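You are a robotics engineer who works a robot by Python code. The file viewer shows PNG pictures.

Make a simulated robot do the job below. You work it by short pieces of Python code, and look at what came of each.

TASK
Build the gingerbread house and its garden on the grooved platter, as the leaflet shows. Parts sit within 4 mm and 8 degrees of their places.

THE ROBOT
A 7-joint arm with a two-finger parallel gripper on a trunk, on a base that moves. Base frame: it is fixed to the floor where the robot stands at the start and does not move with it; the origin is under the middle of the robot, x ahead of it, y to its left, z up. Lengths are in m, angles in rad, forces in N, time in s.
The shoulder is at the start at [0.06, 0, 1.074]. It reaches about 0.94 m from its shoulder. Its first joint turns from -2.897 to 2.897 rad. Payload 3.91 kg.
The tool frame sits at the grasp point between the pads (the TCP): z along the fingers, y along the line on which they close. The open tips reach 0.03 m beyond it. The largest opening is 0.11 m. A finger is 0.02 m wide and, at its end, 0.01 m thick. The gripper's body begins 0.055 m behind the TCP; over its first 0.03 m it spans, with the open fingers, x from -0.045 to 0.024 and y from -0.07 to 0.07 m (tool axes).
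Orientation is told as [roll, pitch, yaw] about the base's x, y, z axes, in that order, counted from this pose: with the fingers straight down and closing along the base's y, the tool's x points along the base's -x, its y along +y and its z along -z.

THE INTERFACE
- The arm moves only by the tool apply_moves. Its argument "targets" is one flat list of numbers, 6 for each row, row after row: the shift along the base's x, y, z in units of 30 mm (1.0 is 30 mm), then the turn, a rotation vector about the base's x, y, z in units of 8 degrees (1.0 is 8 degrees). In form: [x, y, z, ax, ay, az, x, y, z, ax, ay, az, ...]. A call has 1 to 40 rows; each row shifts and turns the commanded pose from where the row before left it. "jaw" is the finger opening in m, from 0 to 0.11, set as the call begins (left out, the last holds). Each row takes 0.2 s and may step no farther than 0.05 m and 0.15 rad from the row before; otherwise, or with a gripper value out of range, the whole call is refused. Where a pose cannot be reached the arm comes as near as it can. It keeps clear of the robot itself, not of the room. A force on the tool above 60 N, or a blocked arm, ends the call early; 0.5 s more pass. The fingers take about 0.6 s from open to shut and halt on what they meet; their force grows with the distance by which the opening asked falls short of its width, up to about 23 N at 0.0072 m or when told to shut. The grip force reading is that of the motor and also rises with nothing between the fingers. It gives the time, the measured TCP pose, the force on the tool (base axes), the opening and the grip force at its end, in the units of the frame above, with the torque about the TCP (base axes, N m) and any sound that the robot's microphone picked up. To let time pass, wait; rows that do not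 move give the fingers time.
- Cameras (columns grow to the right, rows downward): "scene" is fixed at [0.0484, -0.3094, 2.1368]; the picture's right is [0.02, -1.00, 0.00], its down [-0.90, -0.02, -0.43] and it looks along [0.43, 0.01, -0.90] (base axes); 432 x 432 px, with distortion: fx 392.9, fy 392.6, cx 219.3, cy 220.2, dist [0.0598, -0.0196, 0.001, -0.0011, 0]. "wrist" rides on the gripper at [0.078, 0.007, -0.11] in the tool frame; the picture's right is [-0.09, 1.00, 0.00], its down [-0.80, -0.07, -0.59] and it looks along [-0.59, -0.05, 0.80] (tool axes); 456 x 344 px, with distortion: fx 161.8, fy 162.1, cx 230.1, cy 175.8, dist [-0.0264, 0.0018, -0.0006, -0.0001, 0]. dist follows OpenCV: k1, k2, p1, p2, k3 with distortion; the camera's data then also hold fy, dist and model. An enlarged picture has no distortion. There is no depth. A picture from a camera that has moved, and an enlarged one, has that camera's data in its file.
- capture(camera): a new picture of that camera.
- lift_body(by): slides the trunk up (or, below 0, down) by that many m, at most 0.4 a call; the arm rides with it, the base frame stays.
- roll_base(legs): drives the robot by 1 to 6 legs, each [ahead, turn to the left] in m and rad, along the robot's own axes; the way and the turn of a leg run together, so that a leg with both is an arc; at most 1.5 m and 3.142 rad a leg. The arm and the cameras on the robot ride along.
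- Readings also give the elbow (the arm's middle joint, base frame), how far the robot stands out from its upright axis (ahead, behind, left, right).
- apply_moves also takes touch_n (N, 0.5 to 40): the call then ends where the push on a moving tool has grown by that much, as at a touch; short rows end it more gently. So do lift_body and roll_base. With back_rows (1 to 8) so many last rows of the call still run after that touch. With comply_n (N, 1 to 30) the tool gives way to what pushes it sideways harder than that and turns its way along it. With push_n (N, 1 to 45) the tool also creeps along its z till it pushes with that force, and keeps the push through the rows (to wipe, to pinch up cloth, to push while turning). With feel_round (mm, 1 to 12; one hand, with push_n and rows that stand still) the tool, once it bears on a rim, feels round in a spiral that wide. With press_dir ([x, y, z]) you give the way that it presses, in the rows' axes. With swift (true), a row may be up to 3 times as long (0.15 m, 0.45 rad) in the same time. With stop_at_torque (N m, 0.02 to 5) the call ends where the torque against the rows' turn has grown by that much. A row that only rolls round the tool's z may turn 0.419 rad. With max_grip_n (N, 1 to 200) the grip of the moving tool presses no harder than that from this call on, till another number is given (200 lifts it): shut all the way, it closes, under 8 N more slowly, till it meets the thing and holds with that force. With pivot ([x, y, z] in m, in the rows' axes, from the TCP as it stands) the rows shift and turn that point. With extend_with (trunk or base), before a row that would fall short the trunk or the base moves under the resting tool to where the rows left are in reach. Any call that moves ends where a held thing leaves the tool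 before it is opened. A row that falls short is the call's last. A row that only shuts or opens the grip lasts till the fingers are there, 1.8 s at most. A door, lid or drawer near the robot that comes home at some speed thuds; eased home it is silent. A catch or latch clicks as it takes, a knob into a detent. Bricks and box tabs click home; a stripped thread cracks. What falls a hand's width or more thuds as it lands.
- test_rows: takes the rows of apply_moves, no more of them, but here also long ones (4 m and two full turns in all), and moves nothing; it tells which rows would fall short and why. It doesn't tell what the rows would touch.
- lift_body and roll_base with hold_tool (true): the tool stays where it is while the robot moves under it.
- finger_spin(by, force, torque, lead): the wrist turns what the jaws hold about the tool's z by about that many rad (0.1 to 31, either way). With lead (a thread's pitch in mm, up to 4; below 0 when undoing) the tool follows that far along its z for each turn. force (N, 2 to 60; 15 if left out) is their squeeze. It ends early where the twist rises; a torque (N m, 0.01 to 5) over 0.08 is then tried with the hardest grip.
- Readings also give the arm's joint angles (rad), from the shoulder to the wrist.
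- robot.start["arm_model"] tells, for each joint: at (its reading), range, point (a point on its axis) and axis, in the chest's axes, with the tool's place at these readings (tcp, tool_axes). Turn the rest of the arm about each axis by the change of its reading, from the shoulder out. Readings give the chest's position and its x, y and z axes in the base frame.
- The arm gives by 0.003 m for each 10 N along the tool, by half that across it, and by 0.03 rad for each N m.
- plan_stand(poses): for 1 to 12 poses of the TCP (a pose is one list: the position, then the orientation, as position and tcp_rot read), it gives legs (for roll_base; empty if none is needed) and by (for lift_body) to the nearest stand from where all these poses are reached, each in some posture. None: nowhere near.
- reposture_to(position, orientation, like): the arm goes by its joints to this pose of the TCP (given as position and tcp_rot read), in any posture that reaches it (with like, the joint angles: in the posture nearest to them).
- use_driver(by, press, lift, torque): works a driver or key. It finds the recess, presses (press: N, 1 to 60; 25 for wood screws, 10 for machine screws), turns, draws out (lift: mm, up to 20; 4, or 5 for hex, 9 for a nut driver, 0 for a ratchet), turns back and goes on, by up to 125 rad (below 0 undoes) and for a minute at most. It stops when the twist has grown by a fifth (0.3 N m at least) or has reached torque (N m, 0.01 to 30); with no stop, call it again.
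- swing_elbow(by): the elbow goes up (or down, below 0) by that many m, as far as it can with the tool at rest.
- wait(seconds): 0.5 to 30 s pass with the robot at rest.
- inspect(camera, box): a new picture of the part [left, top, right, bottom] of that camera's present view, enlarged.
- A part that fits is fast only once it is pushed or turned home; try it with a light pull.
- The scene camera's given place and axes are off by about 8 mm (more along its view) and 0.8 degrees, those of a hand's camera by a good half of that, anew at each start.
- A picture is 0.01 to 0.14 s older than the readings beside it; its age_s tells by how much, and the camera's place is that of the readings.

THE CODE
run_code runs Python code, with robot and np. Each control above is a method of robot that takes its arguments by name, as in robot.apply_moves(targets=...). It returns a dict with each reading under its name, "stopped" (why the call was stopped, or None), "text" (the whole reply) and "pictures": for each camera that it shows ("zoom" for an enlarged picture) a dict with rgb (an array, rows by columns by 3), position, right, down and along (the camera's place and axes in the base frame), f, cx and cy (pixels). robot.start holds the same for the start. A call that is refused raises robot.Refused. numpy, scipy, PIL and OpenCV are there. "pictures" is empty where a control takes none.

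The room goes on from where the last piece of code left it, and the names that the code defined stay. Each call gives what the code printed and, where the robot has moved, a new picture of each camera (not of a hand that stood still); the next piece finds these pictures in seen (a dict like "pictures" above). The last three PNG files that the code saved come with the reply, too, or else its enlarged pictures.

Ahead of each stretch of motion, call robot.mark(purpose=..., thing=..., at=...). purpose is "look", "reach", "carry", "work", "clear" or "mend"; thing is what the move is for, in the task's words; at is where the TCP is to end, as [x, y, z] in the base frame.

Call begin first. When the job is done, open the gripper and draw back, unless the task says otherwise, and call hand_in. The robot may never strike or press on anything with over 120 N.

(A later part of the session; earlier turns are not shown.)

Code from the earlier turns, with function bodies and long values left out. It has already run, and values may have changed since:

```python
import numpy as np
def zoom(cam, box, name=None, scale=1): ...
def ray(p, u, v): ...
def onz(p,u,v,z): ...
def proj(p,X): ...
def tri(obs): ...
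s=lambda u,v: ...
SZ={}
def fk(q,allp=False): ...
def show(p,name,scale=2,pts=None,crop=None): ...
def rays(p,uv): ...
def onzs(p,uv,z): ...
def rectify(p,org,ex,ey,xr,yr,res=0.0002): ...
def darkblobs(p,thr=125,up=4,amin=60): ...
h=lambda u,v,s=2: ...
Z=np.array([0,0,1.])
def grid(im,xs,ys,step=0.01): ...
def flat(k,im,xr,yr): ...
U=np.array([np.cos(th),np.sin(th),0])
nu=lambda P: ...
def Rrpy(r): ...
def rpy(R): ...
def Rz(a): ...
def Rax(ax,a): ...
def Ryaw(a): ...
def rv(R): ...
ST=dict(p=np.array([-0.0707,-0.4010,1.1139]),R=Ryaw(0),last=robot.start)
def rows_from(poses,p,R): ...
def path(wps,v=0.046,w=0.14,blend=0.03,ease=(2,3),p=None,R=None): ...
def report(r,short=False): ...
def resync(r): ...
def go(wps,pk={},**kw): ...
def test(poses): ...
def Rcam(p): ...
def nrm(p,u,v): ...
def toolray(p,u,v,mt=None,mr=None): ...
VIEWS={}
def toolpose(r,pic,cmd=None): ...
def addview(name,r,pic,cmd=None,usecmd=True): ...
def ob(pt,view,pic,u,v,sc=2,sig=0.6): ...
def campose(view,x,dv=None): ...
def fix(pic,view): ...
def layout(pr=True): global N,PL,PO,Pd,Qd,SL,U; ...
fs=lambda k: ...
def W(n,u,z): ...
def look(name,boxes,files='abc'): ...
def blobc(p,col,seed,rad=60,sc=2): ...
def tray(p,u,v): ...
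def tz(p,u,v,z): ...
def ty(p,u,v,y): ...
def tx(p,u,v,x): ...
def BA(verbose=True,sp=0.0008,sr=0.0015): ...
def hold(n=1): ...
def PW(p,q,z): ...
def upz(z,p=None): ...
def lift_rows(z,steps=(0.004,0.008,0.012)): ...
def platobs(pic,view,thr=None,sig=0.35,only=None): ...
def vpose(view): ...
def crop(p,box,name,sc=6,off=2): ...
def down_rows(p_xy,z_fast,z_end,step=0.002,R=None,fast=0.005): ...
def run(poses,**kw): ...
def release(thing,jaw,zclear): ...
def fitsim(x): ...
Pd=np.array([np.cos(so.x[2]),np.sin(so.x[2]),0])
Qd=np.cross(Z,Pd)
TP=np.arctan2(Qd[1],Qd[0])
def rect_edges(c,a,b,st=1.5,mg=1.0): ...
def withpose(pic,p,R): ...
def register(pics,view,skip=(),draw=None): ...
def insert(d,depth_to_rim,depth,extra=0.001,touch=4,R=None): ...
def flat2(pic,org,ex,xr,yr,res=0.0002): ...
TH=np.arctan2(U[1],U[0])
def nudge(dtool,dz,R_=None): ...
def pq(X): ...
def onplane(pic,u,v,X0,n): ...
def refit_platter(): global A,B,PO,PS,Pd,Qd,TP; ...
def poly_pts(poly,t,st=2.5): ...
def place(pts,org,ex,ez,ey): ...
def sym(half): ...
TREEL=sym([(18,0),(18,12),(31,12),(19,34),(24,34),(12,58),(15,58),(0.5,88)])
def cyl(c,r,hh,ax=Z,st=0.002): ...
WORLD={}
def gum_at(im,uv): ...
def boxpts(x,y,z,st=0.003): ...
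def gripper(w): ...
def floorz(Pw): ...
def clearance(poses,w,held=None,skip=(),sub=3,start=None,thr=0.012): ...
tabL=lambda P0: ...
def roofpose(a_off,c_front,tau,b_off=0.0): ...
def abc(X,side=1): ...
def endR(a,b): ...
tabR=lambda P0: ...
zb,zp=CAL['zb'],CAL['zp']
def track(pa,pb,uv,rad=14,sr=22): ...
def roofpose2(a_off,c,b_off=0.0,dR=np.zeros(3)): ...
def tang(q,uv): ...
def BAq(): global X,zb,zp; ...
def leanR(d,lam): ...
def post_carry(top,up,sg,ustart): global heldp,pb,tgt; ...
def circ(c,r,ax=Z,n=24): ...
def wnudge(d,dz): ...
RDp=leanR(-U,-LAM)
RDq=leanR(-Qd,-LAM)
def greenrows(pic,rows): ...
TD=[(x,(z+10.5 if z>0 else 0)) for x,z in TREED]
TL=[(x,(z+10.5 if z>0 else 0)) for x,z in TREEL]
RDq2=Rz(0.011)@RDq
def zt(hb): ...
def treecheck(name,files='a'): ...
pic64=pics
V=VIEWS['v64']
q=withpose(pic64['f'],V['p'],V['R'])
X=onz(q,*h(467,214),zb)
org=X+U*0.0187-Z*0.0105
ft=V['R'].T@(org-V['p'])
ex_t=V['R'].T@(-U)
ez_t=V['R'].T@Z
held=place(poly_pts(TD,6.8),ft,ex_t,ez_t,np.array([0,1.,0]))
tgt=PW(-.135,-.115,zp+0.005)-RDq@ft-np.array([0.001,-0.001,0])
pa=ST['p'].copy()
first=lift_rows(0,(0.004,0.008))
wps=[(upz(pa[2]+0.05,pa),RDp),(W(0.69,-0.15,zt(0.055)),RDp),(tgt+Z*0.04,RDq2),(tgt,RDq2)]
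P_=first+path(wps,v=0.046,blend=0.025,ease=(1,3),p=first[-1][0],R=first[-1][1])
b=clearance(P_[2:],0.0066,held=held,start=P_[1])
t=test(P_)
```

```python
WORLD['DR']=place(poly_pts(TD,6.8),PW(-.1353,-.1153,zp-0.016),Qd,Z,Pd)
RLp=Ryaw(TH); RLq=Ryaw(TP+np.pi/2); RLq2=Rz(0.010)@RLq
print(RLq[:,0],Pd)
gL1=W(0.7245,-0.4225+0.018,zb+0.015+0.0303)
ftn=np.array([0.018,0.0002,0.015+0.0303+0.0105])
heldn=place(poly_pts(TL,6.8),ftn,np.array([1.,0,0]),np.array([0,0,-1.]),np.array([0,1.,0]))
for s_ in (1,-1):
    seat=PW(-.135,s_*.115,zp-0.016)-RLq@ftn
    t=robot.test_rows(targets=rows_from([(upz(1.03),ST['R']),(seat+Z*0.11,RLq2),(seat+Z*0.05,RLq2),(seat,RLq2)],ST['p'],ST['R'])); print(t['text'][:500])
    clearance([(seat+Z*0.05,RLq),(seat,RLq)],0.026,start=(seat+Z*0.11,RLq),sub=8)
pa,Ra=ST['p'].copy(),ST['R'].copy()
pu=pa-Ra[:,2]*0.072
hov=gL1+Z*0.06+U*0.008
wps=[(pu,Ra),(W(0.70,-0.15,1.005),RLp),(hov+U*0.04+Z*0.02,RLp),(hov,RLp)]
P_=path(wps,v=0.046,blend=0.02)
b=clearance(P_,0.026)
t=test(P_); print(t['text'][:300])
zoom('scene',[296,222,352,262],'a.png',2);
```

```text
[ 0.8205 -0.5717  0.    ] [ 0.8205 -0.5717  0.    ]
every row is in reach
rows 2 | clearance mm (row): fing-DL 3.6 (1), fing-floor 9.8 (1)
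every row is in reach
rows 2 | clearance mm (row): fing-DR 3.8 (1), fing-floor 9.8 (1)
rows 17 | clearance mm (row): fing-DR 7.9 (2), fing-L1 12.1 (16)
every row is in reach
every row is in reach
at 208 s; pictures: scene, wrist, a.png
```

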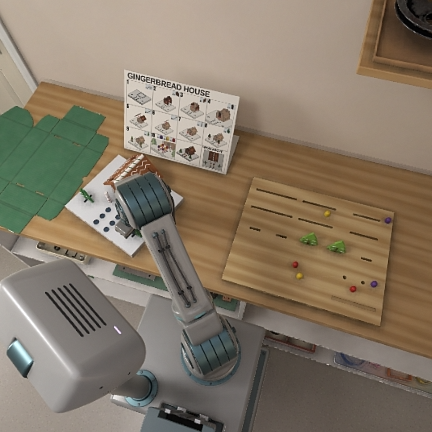

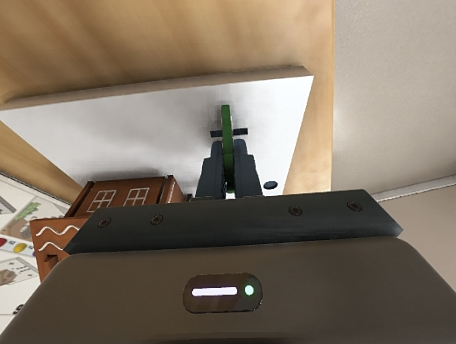

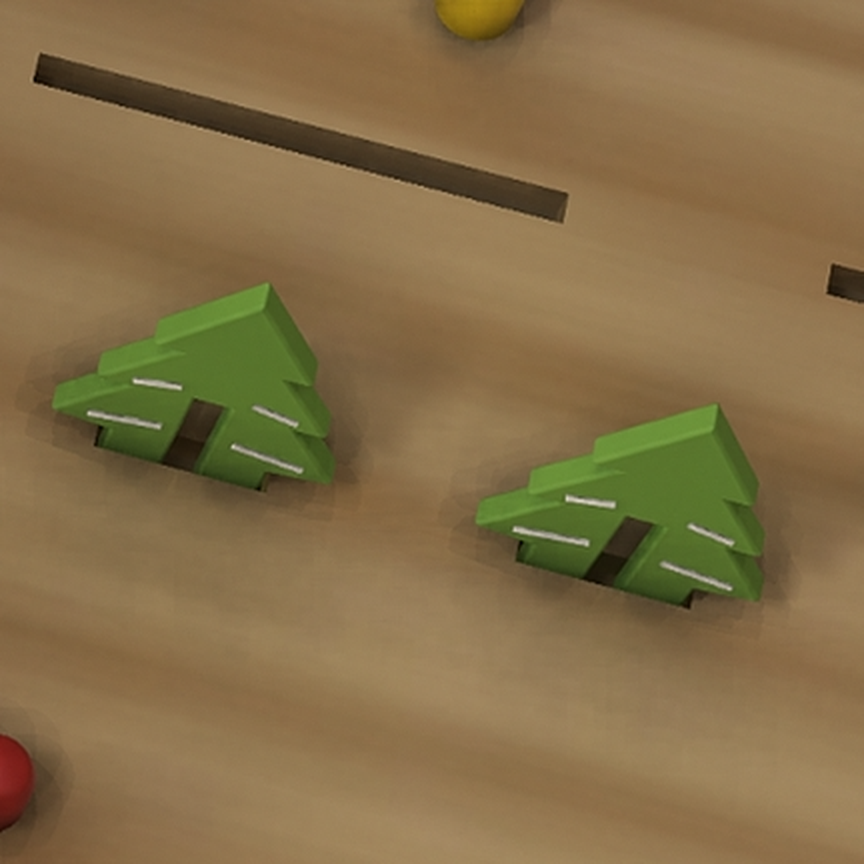

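```python
release('dark tree',0.026,pu[2])
robot.mark(purpose='reach',thing='light tree',at=list(gL1))
r=run(P_)
pics=look('v68',{'f':[185,55,275,123],'g':[185,105,275,173]},'ab')
V=VIEWS['v68']
pts=np.array([W(0.7246+y/1000,-0.4225+x/1000,zb+z/1000) for x,z in TREEL for y in (-3.4,3.4)])
show(pics['f'],'a.png',2,proj(withpose(pics['f'],V['p'],V['R']),pts))
show(pics['g'],'b.png',2,proj(withpose(pics['g'],V['p'],V['R']),pts))
print('tree top in tool',V['R'].T@(W(0.7246,-0.4225,zb+0.088)-V['p']))
SZ['DR']=zoom('scene',[112,206,160,254],'c.png',2)
SZ['DL']=zoom('scene',[66,166,114,214])
```

```text
t 208.1 stop: None | pos [0.6042 0.0021 0.9273] err mm [ 1.  -1.9  1.6] rot err mrad [-2. -2. -7.] F [0.0, -0.2, 0.0] T [-0.03, -0.01, 0.05] w 0.0257 0.0
    mean force: [-0.08, -0.26, 0.13] | joint angles: [-0.778, 0.689, 0.07, 2.019, 0.145, 0.241, -0.536] | joints allow a turn about the tool's z of: [4.538, -3.665] | chest position: [0.1429, -0.2625, 1.1598]
t 211.9 stop: None | pos [ 0.5957 -0.5724  0.9722] err mm [-0.9 -1.3  1.8] rot err mrad [ 3.  0. -9.] F [-0.1, 0.3, 0.5] T [0.01, 0.03, 0.0] w 0.0257 0.0
    joint angles: [0.428, 0.649, 0.061, 1.874, -0.058, 0.621, -1.894] | joints allow a turn about the tool's z of: [5.76, -1.92] | chest position: [0.1429, -0.2628, 1.16]
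read [-0.9 -1.3  1.8] [ 3.2  0.2 -9.4]
fk [-0.3 -2.2  1.7] [ 2.9 -1.1 -7.2]
cam [ 0.6 -0.9  1.8] [ 4.7 -0.7 -7.3]
cmd [0. 0. 0.] [0. 0. 0.]
tree top in tool [ 0.0246 -0.0001  0.019 ]
at 212 s; pictures: scene, wrist, a.png, b.png, c.png
```

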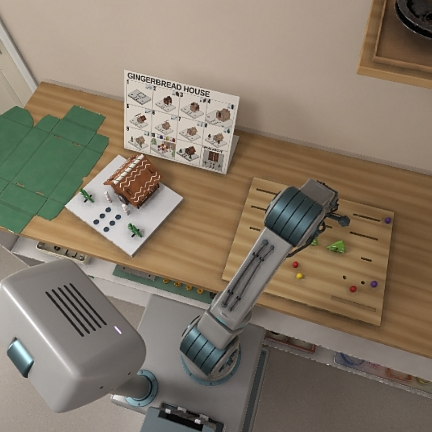

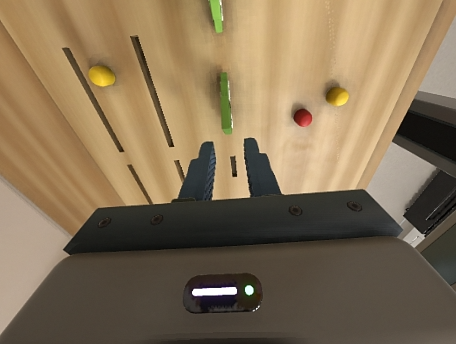

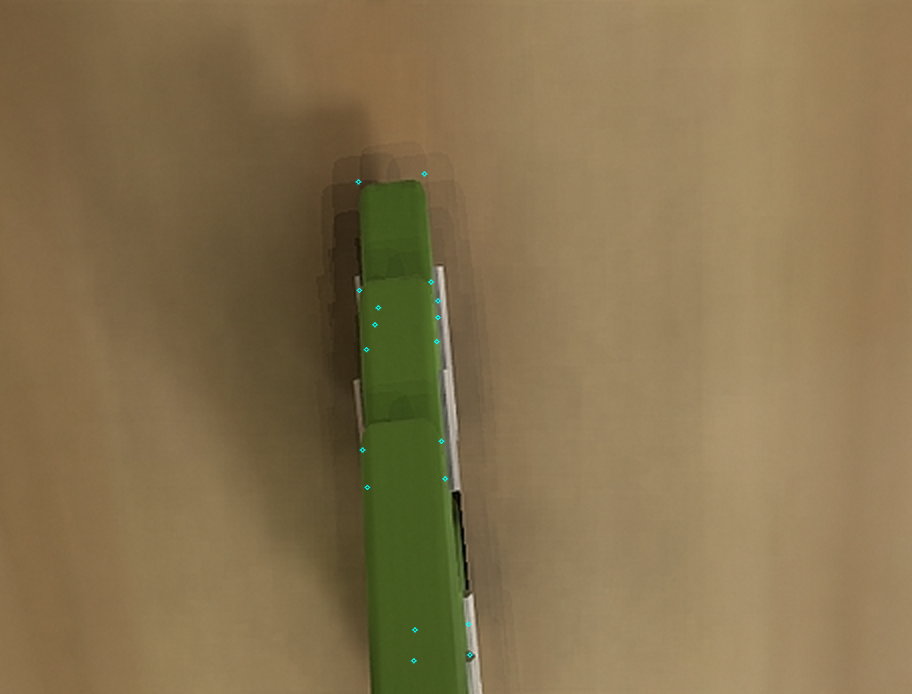

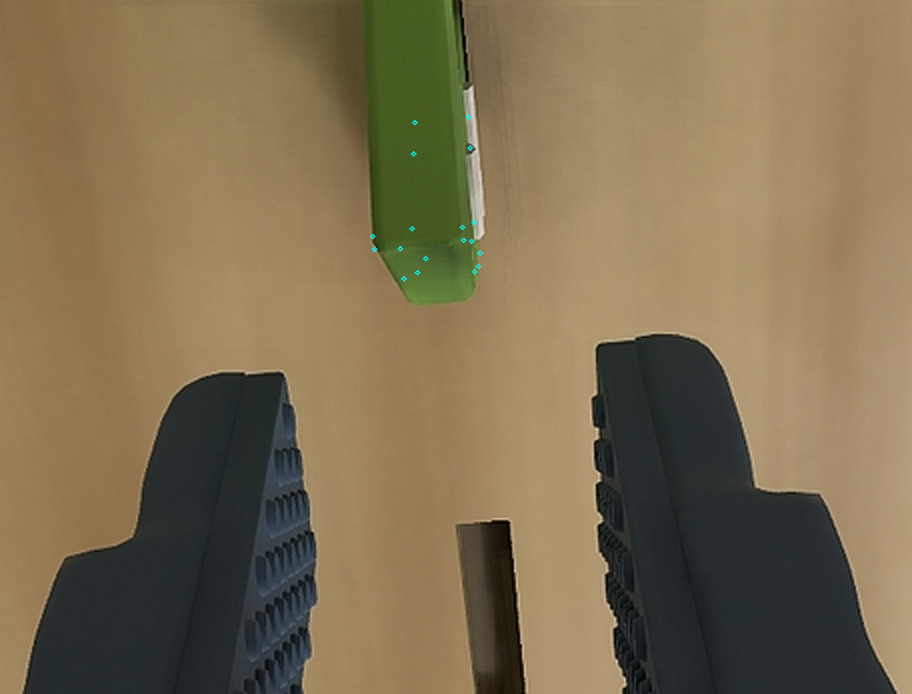

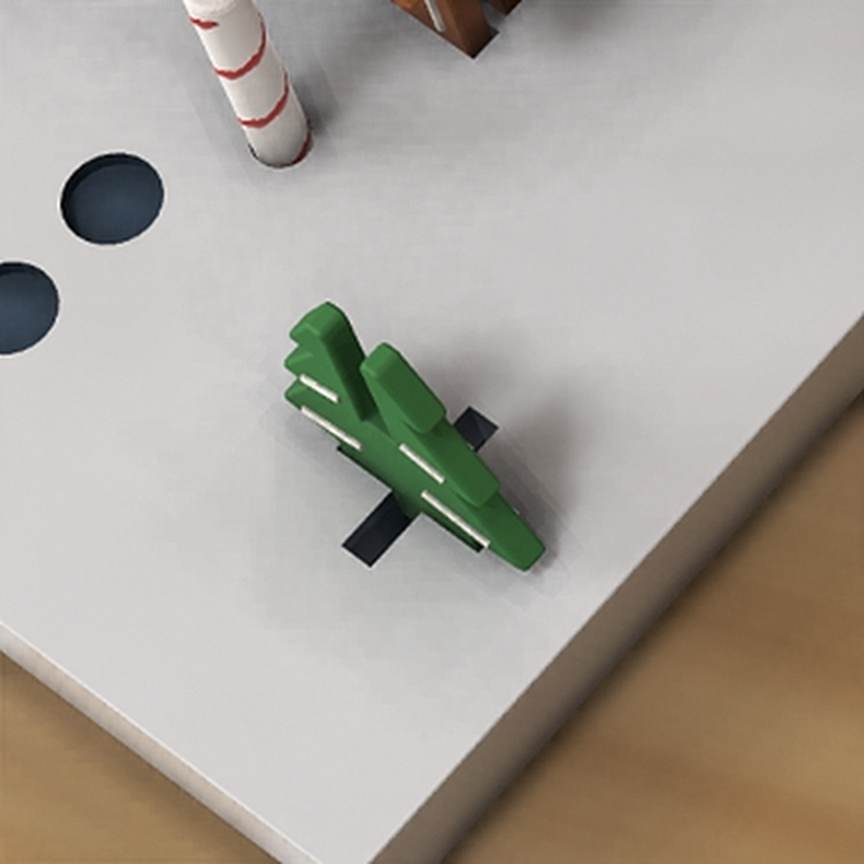

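```python
pic68=pics
r=run(path([(gL1+U*0.001-Z*0.001,RLp)],v=0.03,ease=(1,2)))
r=run(hold(1),jaw=0.0)
pics=look('v69',{'f':[190,70,270,130],'g':[190,120,270,180],'w':[110,0,350,180]},'ab')
pic69=pics
V=VIEWS['v69']
pts=np.array([W(0.7246+y/1000,-0.4225+x/1000,zb+z/1000) for x,z in TREEL for y in (-3.4,3.4)])
show(pics['f'],'a.png',2,proj(withpose(pics['f'],V['p'],V['R']),pts))
show(pics['g'],'b.png',2,proj(withpose(pics['g'],V['p'],V['R']),pts))
print('tree top in tool',V['R'].T@(W(0.7246,-0.4225,zb+0.088)-V['p']))
```

```text
t 213.1 stop: None | pos [ 0.5954 -0.5798  0.912 ] err mm [ 0.6 -1.9  2.6] rot err mrad [  3.   0. -12.] F [-0.5, 0.1, -1.3] T [-0.02, 0.02, 0.03] w 0.0257 0.1
    joint angles: [0.435, 0.782, 0.056, 1.854, -0.075, 0.51, -1.888] | joints allow a turn about the tool's z of: [5.934, -1.92] | chest position: [0.143, -0.2628, 1.16]
t 213.6 stop: None | pos [ 0.5942 -0.58    0.912 ] err mm [-0.6 -2.1  2.6] rot err mrad [  1.   2. -12.] F [-0.9, 0.3, 1.5] T [-0.04, 0.05, -0.03] w 0.0066 22.9
    mean force: [-0.78, -0.03, 0.51] | joint angles: [0.433, 0.78, 0.054, 1.854, -0.077, 0.511, -1.887] | joints allow a turn about the tool's z of: [5.934, -1.92] | chest position: [0.1427, -0.2627, 1.1601]
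read [-0.6 -2.1  2.6] [  1.5   1.7 -12.4]
fk [ 0.7 -2.2  2.3] [ 1.   0.9 -9.5]
cam [ 1.7 -2.8  1.9] [  5.   -0.1 -10.6]
cmd [0. 0. 0.] [0. 0. 0.]
tree top in tool [ 0.0168  0.001  -0.0415]
at 214 s; pictures: scene, wrist, a.png, b.png
```

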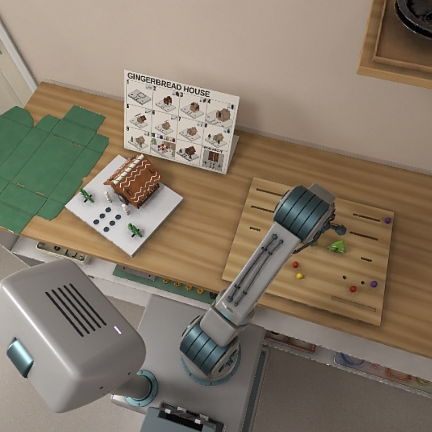

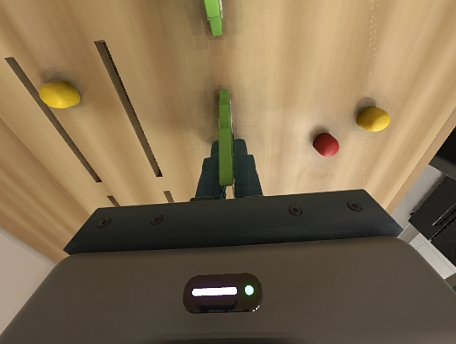

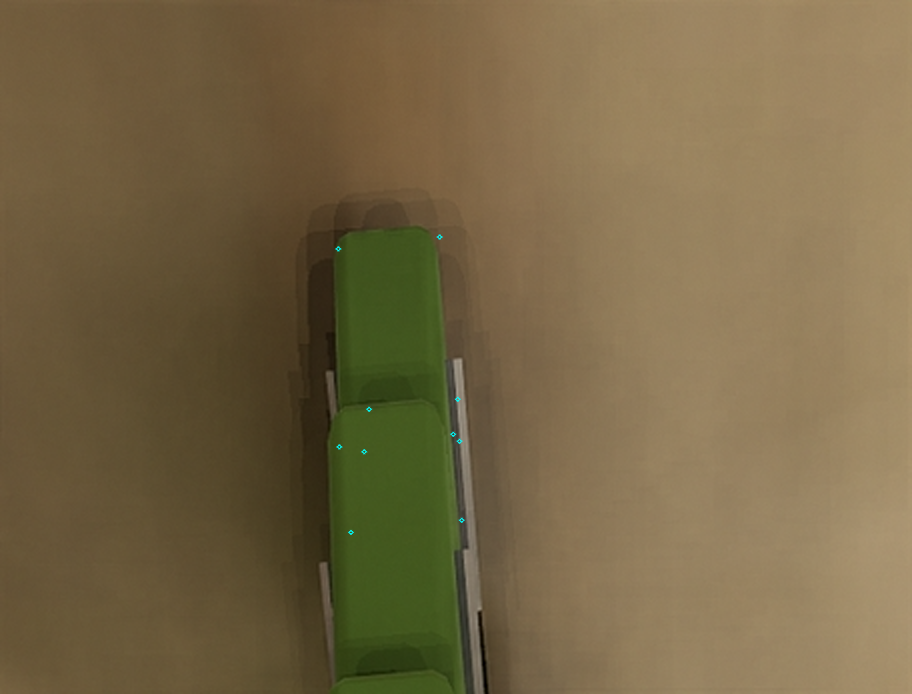

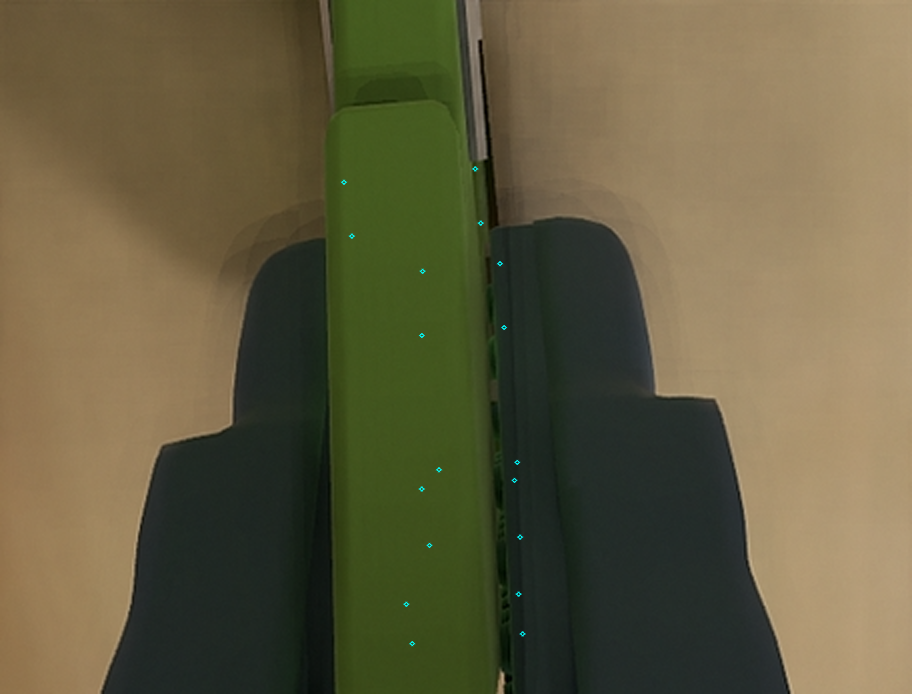

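```python
za=zoom('wrist',[205,160,253,196],'a.png',2)
V=VIEWS['v69']; q=withpose(pic69['f'],V['p'],V['R']); qg=withpose(pic69['g'],V['p'],V['R'])
for nm,qq,(u,v),z in [('tipL',q,(338,233),.012),('tipR',q,(436,225),.012),('34L',q,(331,407),.034),('34R',q,(444,399),.034),('58L',qg,(329,108),.058),('58R',qg,(458,98),.058)]:
    X=onz(qq,*h(u,v),zb+z); print(nm,np.round(np.array(nu(X))*1000,1), np.round(V['R'].T@(X-V['p'])*1000,1))
V8=VIEWS['v68']; q8=withpose(pic68['f'],V8['p'],V8['R']); qg8=withpose(pic68['g'],V8['p'],V8['R'])
for nm,qq,(u,v),z in [('tipL',q8,(360,185),.012),('tipR',q8,(425,180),.012),('34L',q8,(360,281),.034),('58L',q8,(364,424),.058),('apexL',qg8,(376,250),.088),('apexR',qg8,(466,243),.088),('slot2',qg8,(483,522),0)]:
    X=onz(qq,*h(u,v),zb+z); print('v68',nm,np.round(np.array(nu(X))*1000,1))
```

```text
tipL [ 727.9 -454.4  877.1] [48.8 -2.8 34.4]
tipR [ 721.3 -454.2  877.1] [48.7  3.8 34.5]
34L [ 728.2 -448.7  899.1] [43.1 -3.  12.5]
34R [ 721.5 -448.5  899.1] [42.9  3.7 12.5]
58L [ 728.2 -441.4  923.1] [ 35.8  -2.9 -11.5]
58R [ 721.7 -441.3  923.1] [ 35.7   3.6 -11.5]
v68 tipL [ 727.8 -453.2  877.1]
v68 tipR [ 721.2 -452.9  877.1]
v68 34L [ 727.8 -447.2  899.1]
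v68 58L [ 727.6 -439.5  923.1]
v68 apexL [ 727.9 -421.9  953.1]
v68 apexR [ 721.  -421.7  953.1]
v68 slot2 [ 724.6 -346.2  865.1]
at 214 s; pictures: a.png
```

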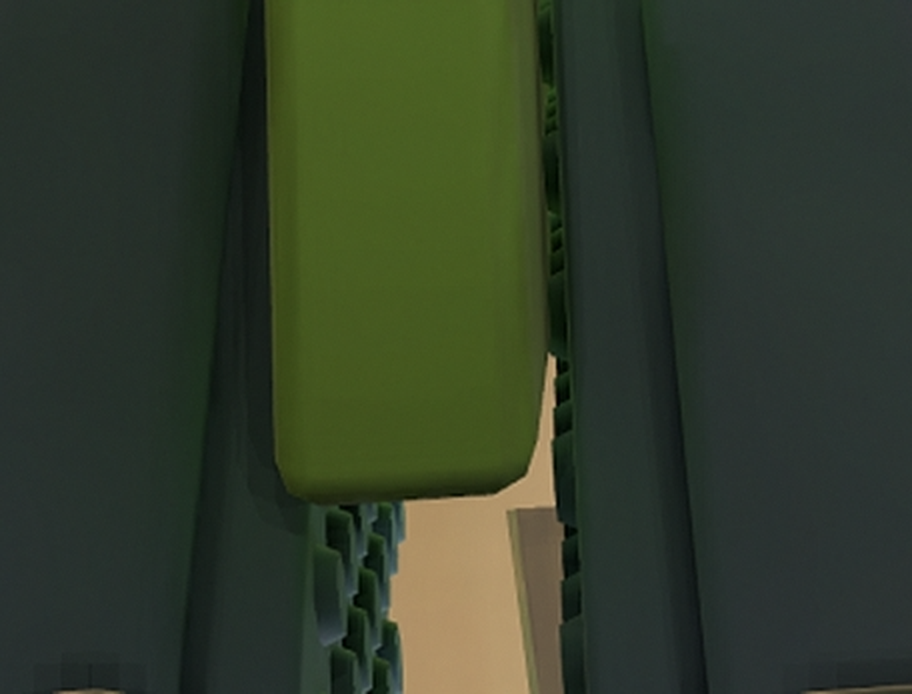

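```python
V=VIEWS['v69']
X=onz(withpose(za,V['p'],V['R']),*h(400,497),zb+.088); print('apex',nu(X),V['R'].T@(X-V['p']))
for k,s_ in (('DL',1),('DR',-1)):
    q=fs(k); pts=np.array([PW(-.135+y/1000,s_*.115+x/1000,zp-0.016+z/1000) for x,z in TD for y in (-3.4,3.4)])
    show(SZ[k],'ab'[s_<0]+'.png',2,proj(q,pts))
tipX=onz(withpose(pic69['f'],V['p'],V['R']),*h(387,229),zb+.012)
org=tipX+U*0.0308-Z*0.0225; ft=V['R'].T@(org-V['p']); ft[1]=0.0003
ex_t=V['R'].T@(-U); ez_t=V['R'].T@Z; ex_t[1]=0; ez_t[1]=0
print(ft,ex_t,ez_t)
held=place(poly_pts(TL,6.8),ft,ex_t,ez_t,np.array([0,1.,0]))
WORLD.pop('L1',None)
tgt=PW(-.1353,.1148,zp+0.076)-RLq@ft-np.array([0.0005,-0.0018,0])
def zt(hb): return zp+hb+ft[2]
pa=ST['p'].copy(); first=lift_rows(0,(0.004,0.008))
wps=[(upz(pa[2]+0.05,pa),RLp),(W(0.68,-0.22,zt(0.08)),Rz(0.3)@RLp),(PW(-.19,-0.08,zt(0.095)),Rz(-0.15)@RLq2),(PW(-.185,0.05,zt(0.098)),RLq2),(tgt+Z*0.02,RLq2),(tgt,RLq2)]
P_=first+path(wps,v=0.046,blend=0.02,ease=(1,3),p=first[-1][0],R=first[-1][1])
b=clearance(P_[2:],0.0066,held=held,start=P_[1])
t=test(P_); print(t['text'][:400])
```

```text
apex [ 0.7258 -0.424   0.9531] [ 0.0183 -0.0002 -0.0415]
[0.018  0.0003 0.057 ] [ 0.9999  0.     -0.0022] [-0.0022  0.     -1.    ]
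rows 22 | clearance mm (row): held-DL 5.5 (21), held-floor 6.7 (0)
every row is in reach
every row is in reach
at 214 s; pictures: scene, wrist, a.png, b.png
```

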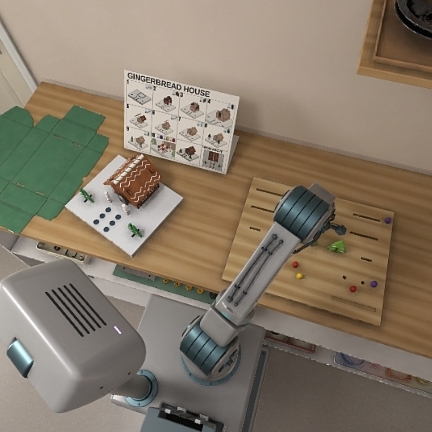

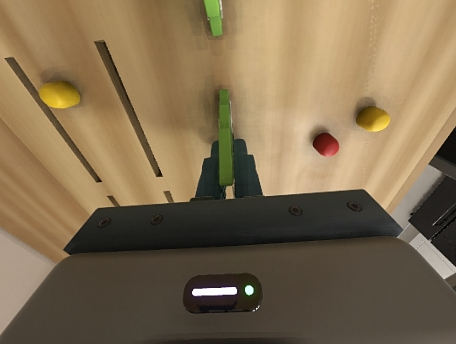

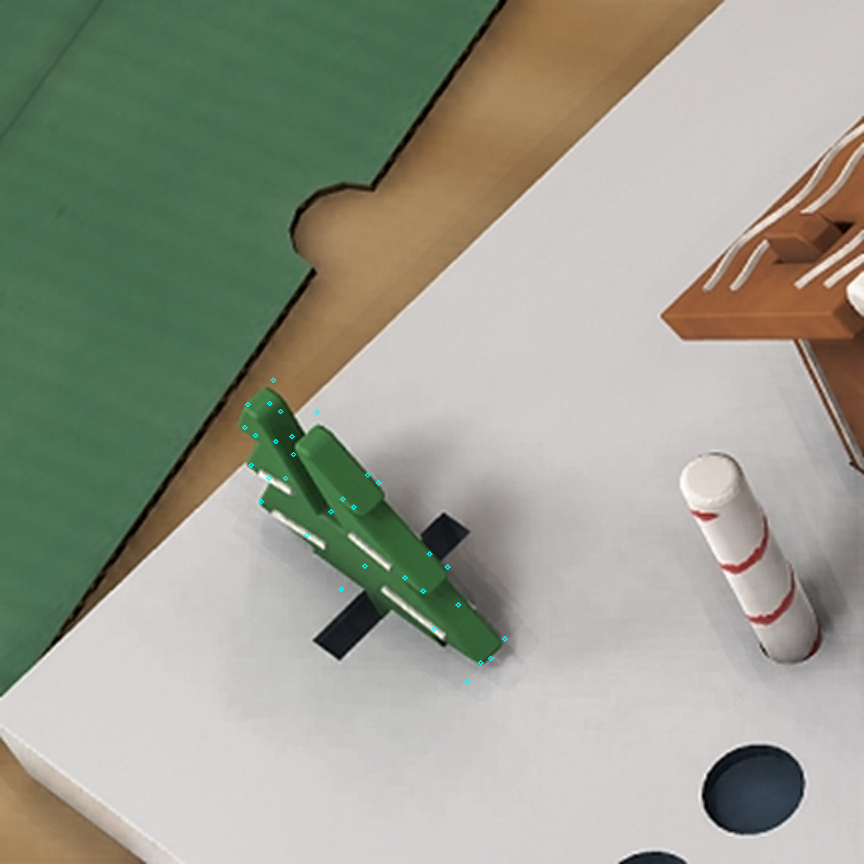

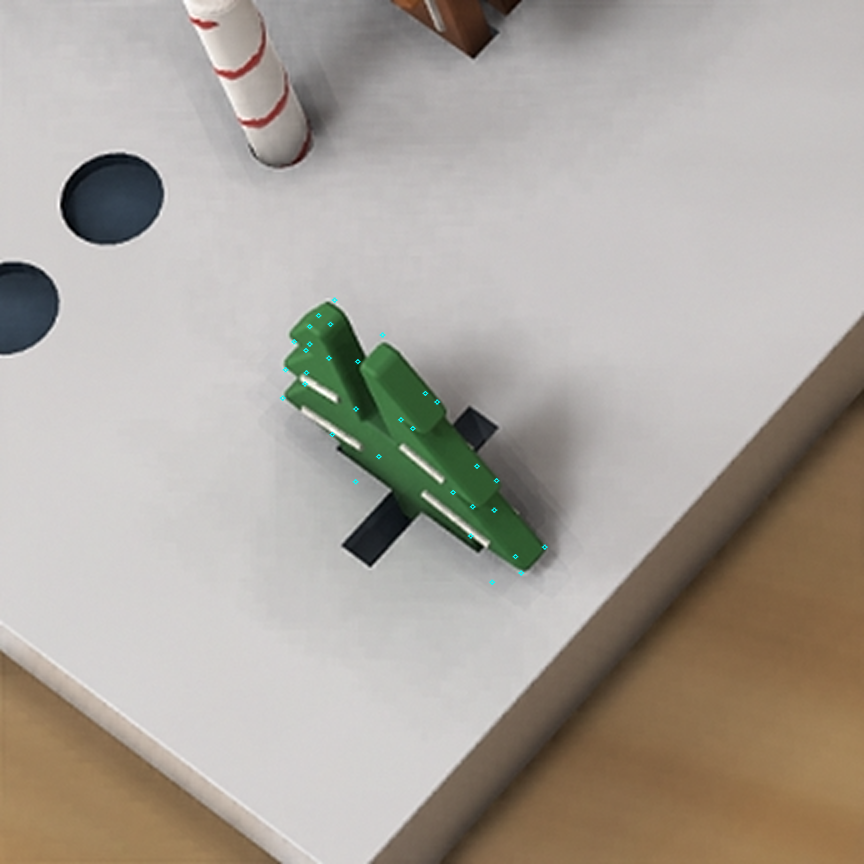

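```python
robot.mark(purpose='carry',thing='light tree',at=list(tgt-Z*0.092))
r=run(P_)
SK=('gR','gF','wR','wL','door','pL','pR')
def ltcheck(name,files='ab',skip=()):
    pics=look(name,{'f':[190,75,270,135],'w':[60,0,400,200],'m':[140,40,320,175],'r':[250,40,400,153],'l':[60,40,210,153]},files)
    p,R=register([pics['w'],pics['m'],pics['f'],pics['r'],pics['l']],name,skip=SK+tuple(skip),draw='c.png')
    print('foot',pq(p+R@ft),'ends',pq(p+R@(ft+0.018*ex_t)),pq(p+R@(ft-0.018*ex_t)),'top',pq(p+R@(ft+0.08*ez_t)))
    return pics,p,R
pics,p,R=ltcheck('v70',skip=('tL',))
```

```text
t 218.9 stop: None | pos [0.7239 0.208  1.008 ] err mm [2.3 1.1 0. ] rot err mrad [ -0.  -2. -11.] F [0.3, 0.3, -0.5] T [0.01, -0.03, -0.01] w 0.0066 22.8
    joint angles: [-0.883, 1.203, 0.41, 0.661, -0.394, 1.326, -1.655] | joints allow a turn about the tool's z of: [4.887, -1.396] | chest position: [0.1429, -0.2624, 1.1597]
read [2.3 1.1 0. ] [ -0.3  -2.2 -11. ]
fk [ 2.9 -0.7  0.2] [ -0.1  -0.8 -11.5]
cam [3.5 0.6 0.9] [-1.8  0.1 -8.9]
cmd [0. 0. 0.] [0. 0. 0.]
reg n 463 med res mm 0.084 dx [-0.43 -0.63  0.03 -0.1   0.41 -0.48 -0.07] | actual-cmd [ 2.47 -0.28  0.43] [ -0.8  -0.6 -11. ]
foot [-134.5   117.13   76.45] ends [-116.5   117.11   76.51] [-152.5   117.15   76.39] top [-134.75  117.16  156.45]
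at 219 s; pictures: scene, wrist, a.png, b.png, c.png
```

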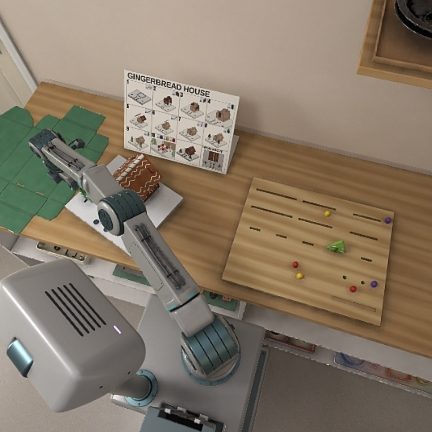

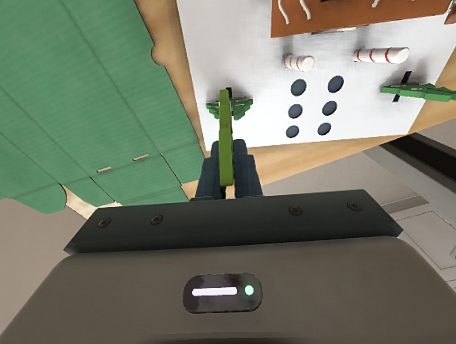

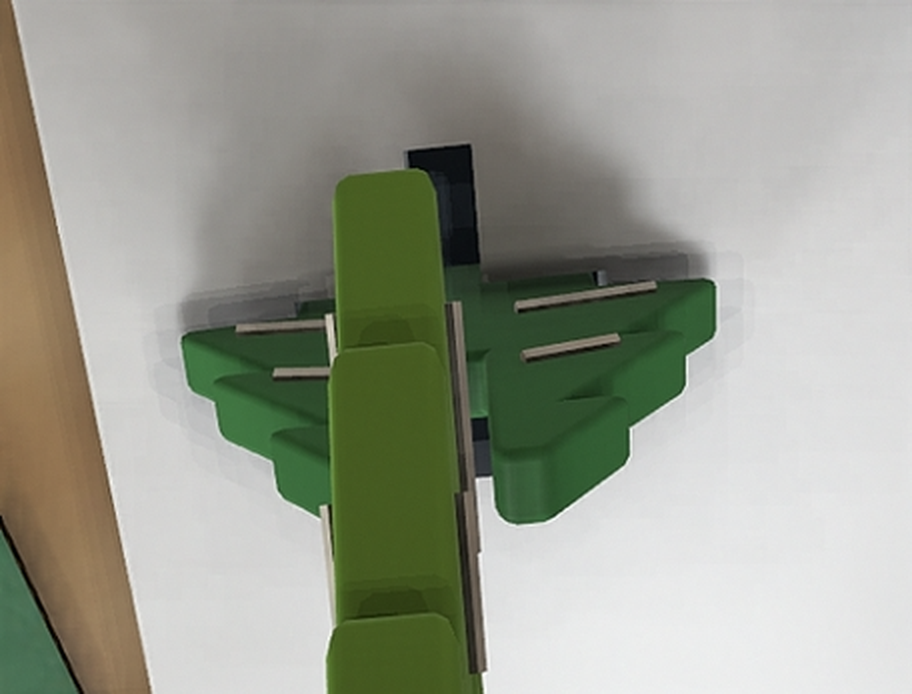

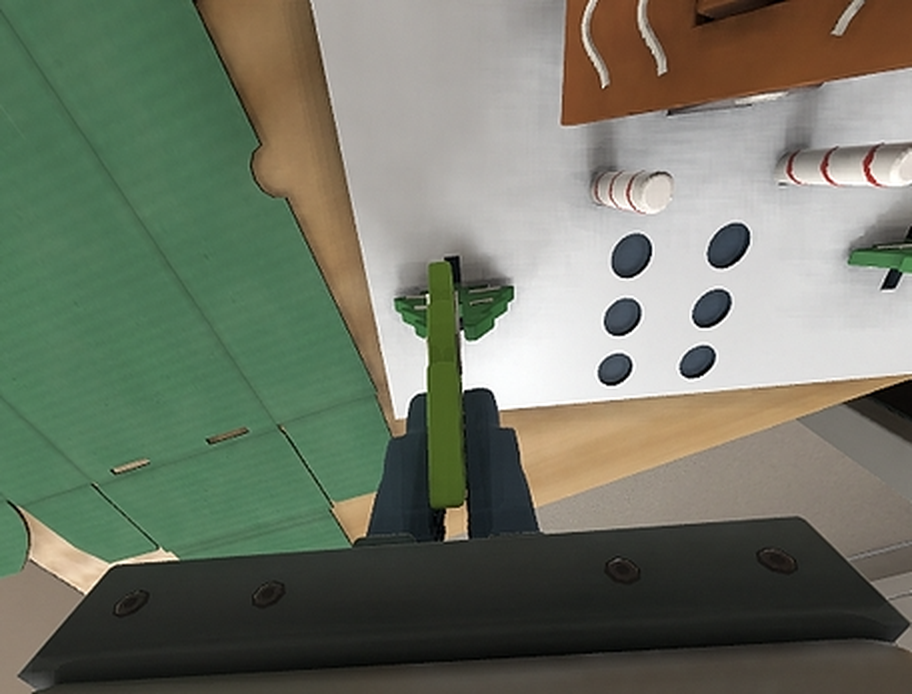

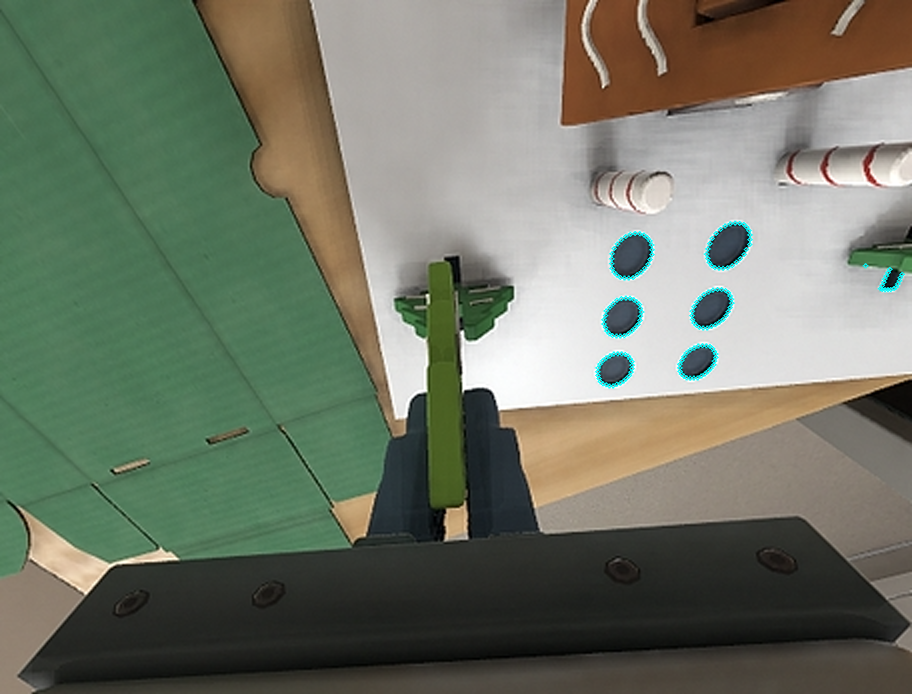

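```python
q=withpose(pics['f'],p,R)
for nm,(u,v),z in [('grooveL',(408,151),0),('grooveR',(470,145),0),('tipL rear',(181,335),.0065),('tipL front',(187,390),.0065),('tipR rear',(714,280),.0065),('tipR front',(717,333),.0065),('slot floor rear R',(487,360),.031),('slot floor front R',(488,415),.031),('prong rear',(520,455),.069),('prong front',(525,523),.069),('prong inner',(495,490),.066)]:
    print(nm,pq(onz(q,*h(u,v),zp+z)))
print('slot rear-top', pq(onplane(q,487,350,PW(-.1355+.0034,0,0),Pd)), 'prong rear top',pq(onplane(q,520,450,PW(-.1355+.0034,0,0),Pd)))
```

```text
grooveL [-116.65  118.18    0.  ]
grooveR [-116.7   111.08    0.  ]
tipL rear [-132.23  146.53    6.5 ]
tipL front [-138.35  146.94    6.5 ]
tipR rear [-132.15   84.26    6.5 ]
tipR front [-137.92   83.96    6.5 ]
slot floor rear R [-132.48  111.13   31.  ]
slot floor front R [-138.04  111.48   31.  ]
prong rear [-131.55  108.95   69.  ]
prong front [-137.55  108.93   69.  ]
prong inner [-135.29  111.39   66.  ]
slot rear-top [-132.1   111.04   28.42] prong rear top [-132.1   108.87   65.57]
at 219 s; pictures: none, as the robot has not moved
```

```python
r=wnudge(-0.0006*Pd-0.0018*Qd,0.006)
pics,p,R=ltcheck('v71','a',skip=('tL',))
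q=withpose(pics['f'],p,R)
```

```text
t 219.6 stop: None | pos [0.7222 0.2052 1.004 ] err mm [ 2.1 -0.6  2. ] rot err mrad [ -0.  -2. -11.] F [-0.1, 0.1, -0.4] T [0.05, 0.01, 0.0] w 0.0066 22.5
    joint angles: [-0.878, 1.194, 0.41, 0.693, -0.394, 1.306, -1.649] | joints allow a turn about the tool's z of: [4.887, -1.396] | chest position: [0.143, -0.2624, 1.1597]
read [ 2.1 -0.6  2. ] [ -0.3  -2.2 -11. ]
fk [ 2.1 -0.8  2.3] [ -0.3   0.3 -10.6]
cam [ 4.9 -0.5  2. ] [-1.8  0.9 -8.1]
cmd [0. 0. 0.] [0. 0. 0.]
reg n 464 med res mm 0.089 dx [-0.66 -0.02  0.04  0.17  0.39 -0.87 -0.06] | actual-cmd [ 2.38 -0.65  2.14] [ -0.6   0.  -10.8]
foot [-134.99  114.97   72.15] ends [-117.    114.96   72.19] [-152.99  114.99   72.1 ] top [-135.2   115.02  152.15]
at 220 s; pictures: scene, wrist, a.png, c.png
```

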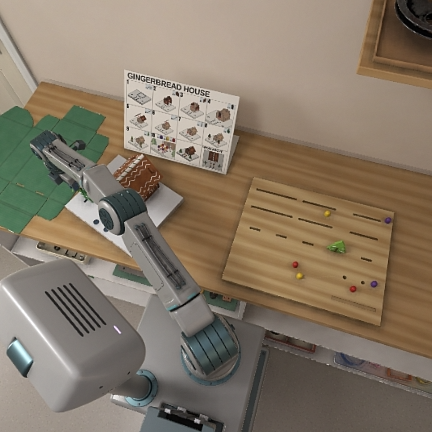

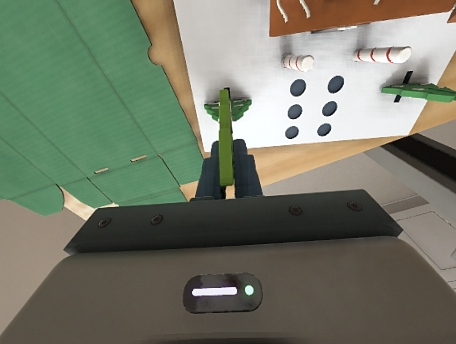

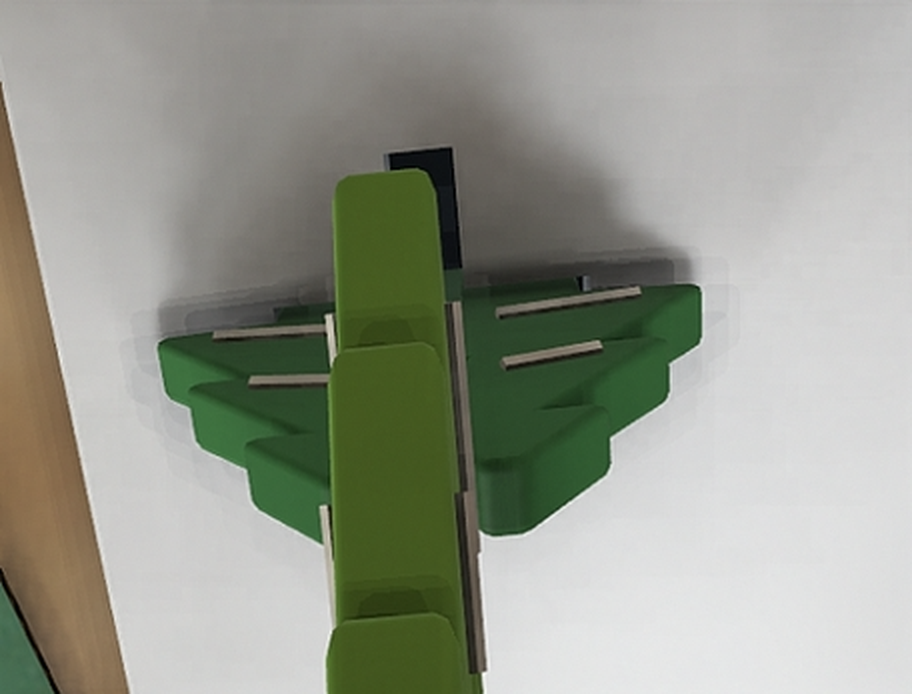

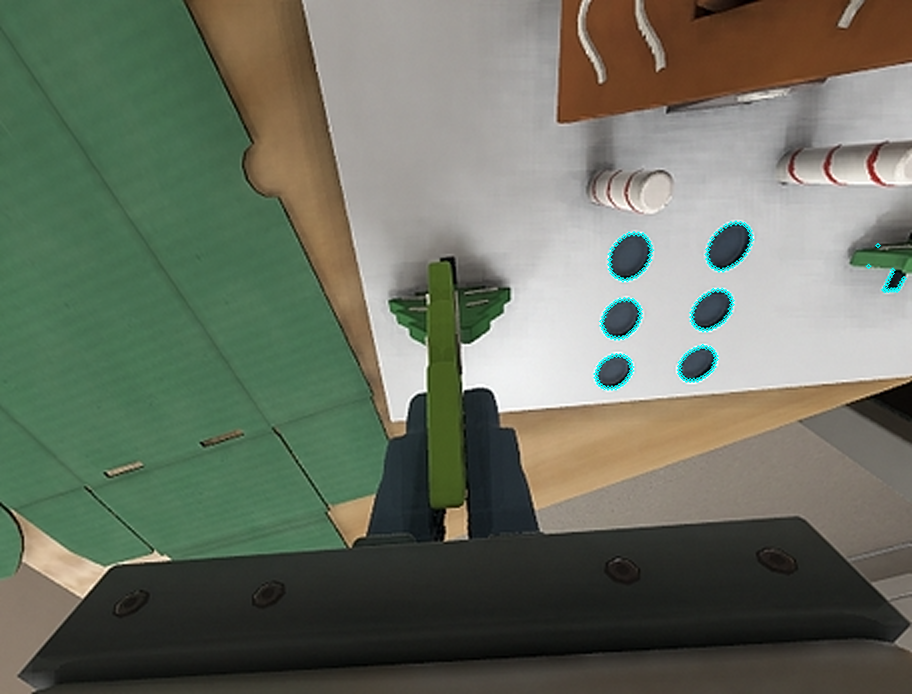

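```python
def slide(d,dz,st=0.004,touch=3):
    n=int(np.ceil(dz/st)); xy=ST['p']+np.array([d[0],d[1],0]); z0=ST['p'][2]
    return run([(upz(z0-dz*(i+1)/n,xy),ST['R']) for i in range(n)],touch_n=touch)
r=slide(np.zeros(3),0.039,0.005,3)
pics,p,R=ltcheck('v72','a',skip=('tL',))
```

```text
t 221.6 stop: None | pos [0.721  0.2085 0.9636] err mm [0.9 2.7 0.6] rot err mrad [ -0.  -2. -11.] F [-0.2, -0.9, 0.1] T [0.0, 0.0, 0.0] w 0.0066 23.3
    joint angles: [-0.881, 1.244, 0.401, 0.707, -0.403, 1.243, -1.641] | joints allow a turn about the tool's z of: [4.887, -1.396] | chest position: [0.143, -0.2624, 1.1597]
read [0.9 2.7 0.6] [ -0.3  -2.2 -11. ]
fk [1.4 0.4 0.7] [ -1.7  -0.8 -10.9]
cam [ 3.   1.8 -0.2] [-1.7 -0.6 -8.2]
cmd [0. 0. 0.] [0. 0. 0.]
reg n 412 med res mm 0.072 dx [-0.33 -1.09  0.42 -0.17  0.55 -0.64 -0.06] | actual-cmd [1.45 0.58 0.8 ] [ -1.4  -0.7 -10.7]
foot [-136.41  115.43   31.82] ends [-118.41  115.42   31.89] [-154.41  115.45   31.76] top [-136.69  115.5   111.82]
at 222 s; pictures: scene, wrist, a.png, c.png
```

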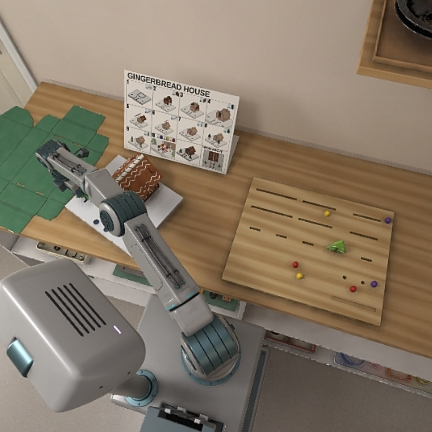

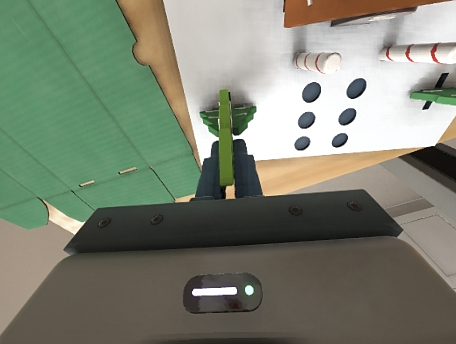

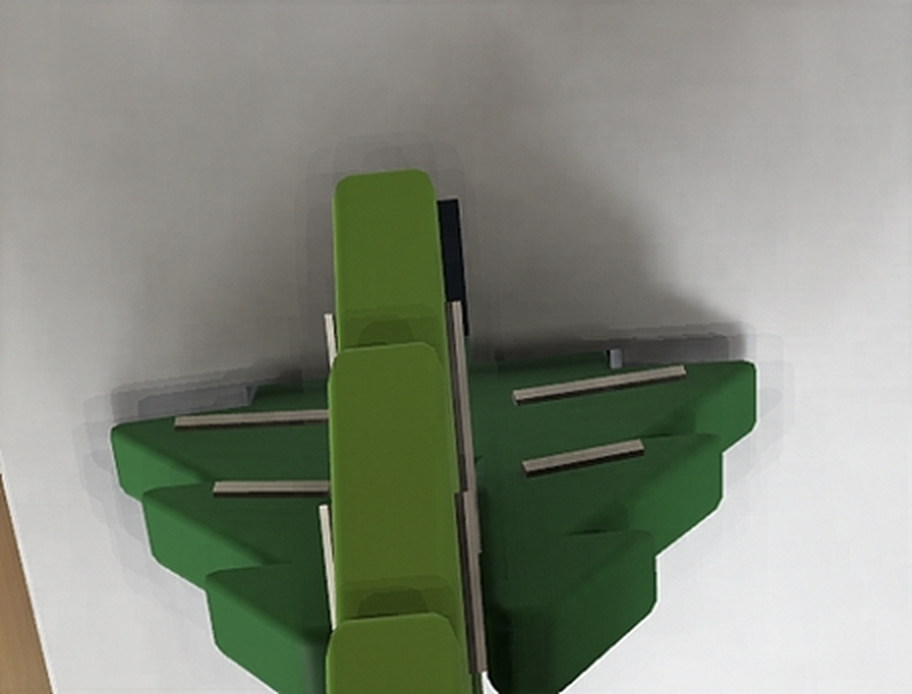

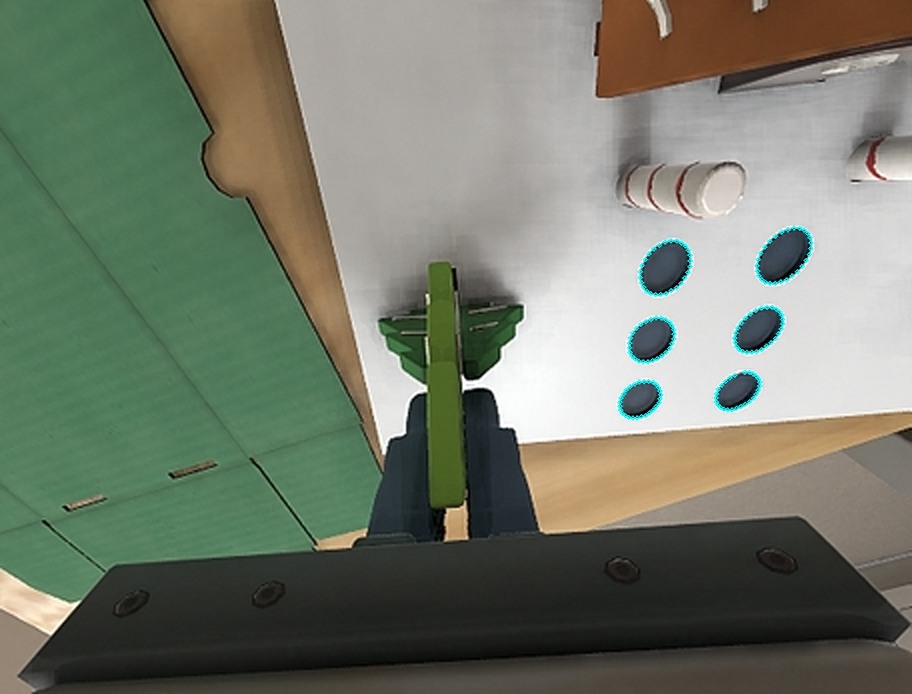

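```python
d=0.0011*Pd-0.0003*Qd
xy=ST['p']+d; z0=ST['p'][2]
r=run([(upz(z0-s_,xy),ST['R']) for s_ in (0.0005,0.002,0.004,0.007,0.011,0.015,0.020,0.025,0.028)],touch_n=3)
pics,p,R=ltcheck('v73','a',skip=('tL',))
```

```text
t 223.9 stop: None | pos [0.7217 0.2034 0.9361] err mm [ 0.9 -1.5  1.1] rot err mrad [ -0.  -2. -11.] F [0.2, 0.2, 0.1] T [0.0, 0.04, 0.01] w 0.0066 23.1
    joint angles: [-0.878, 1.281, 0.394, 0.712, -0.408, 1.203, -1.642] | joints allow a turn about the tool's z of: [5.061, -1.396] | chest position: [0.1429, -0.2624, 1.1597]
read [ 0.9 -1.5  1.1] [ -0.3  -2.2 -11. ]
fk [ 2.  -1.8  0.5] [ -3.6  -0.  -11.4]
cam [ 3.  -0.3  2.1] [ -0.5  -0.6 -11. ]
cmd [0. 0. 0.] [0. 0. 0.]
reg n 365 med res mm 0.075 dx [-0.08  0.42  0.06  0.47  0.51  0.24 -0.04] | actual-cmd [ 1.88 -0.77  1.29] [ -1.   -0.4 -10.9]
foot [-134.2   114.29    4.31] ends [-116.2   114.27    4.37] [-152.2   114.31    4.25] top [-134.45  114.34   84.31]
at 224 s; pictures: scene, wrist, a.png, c.png
```

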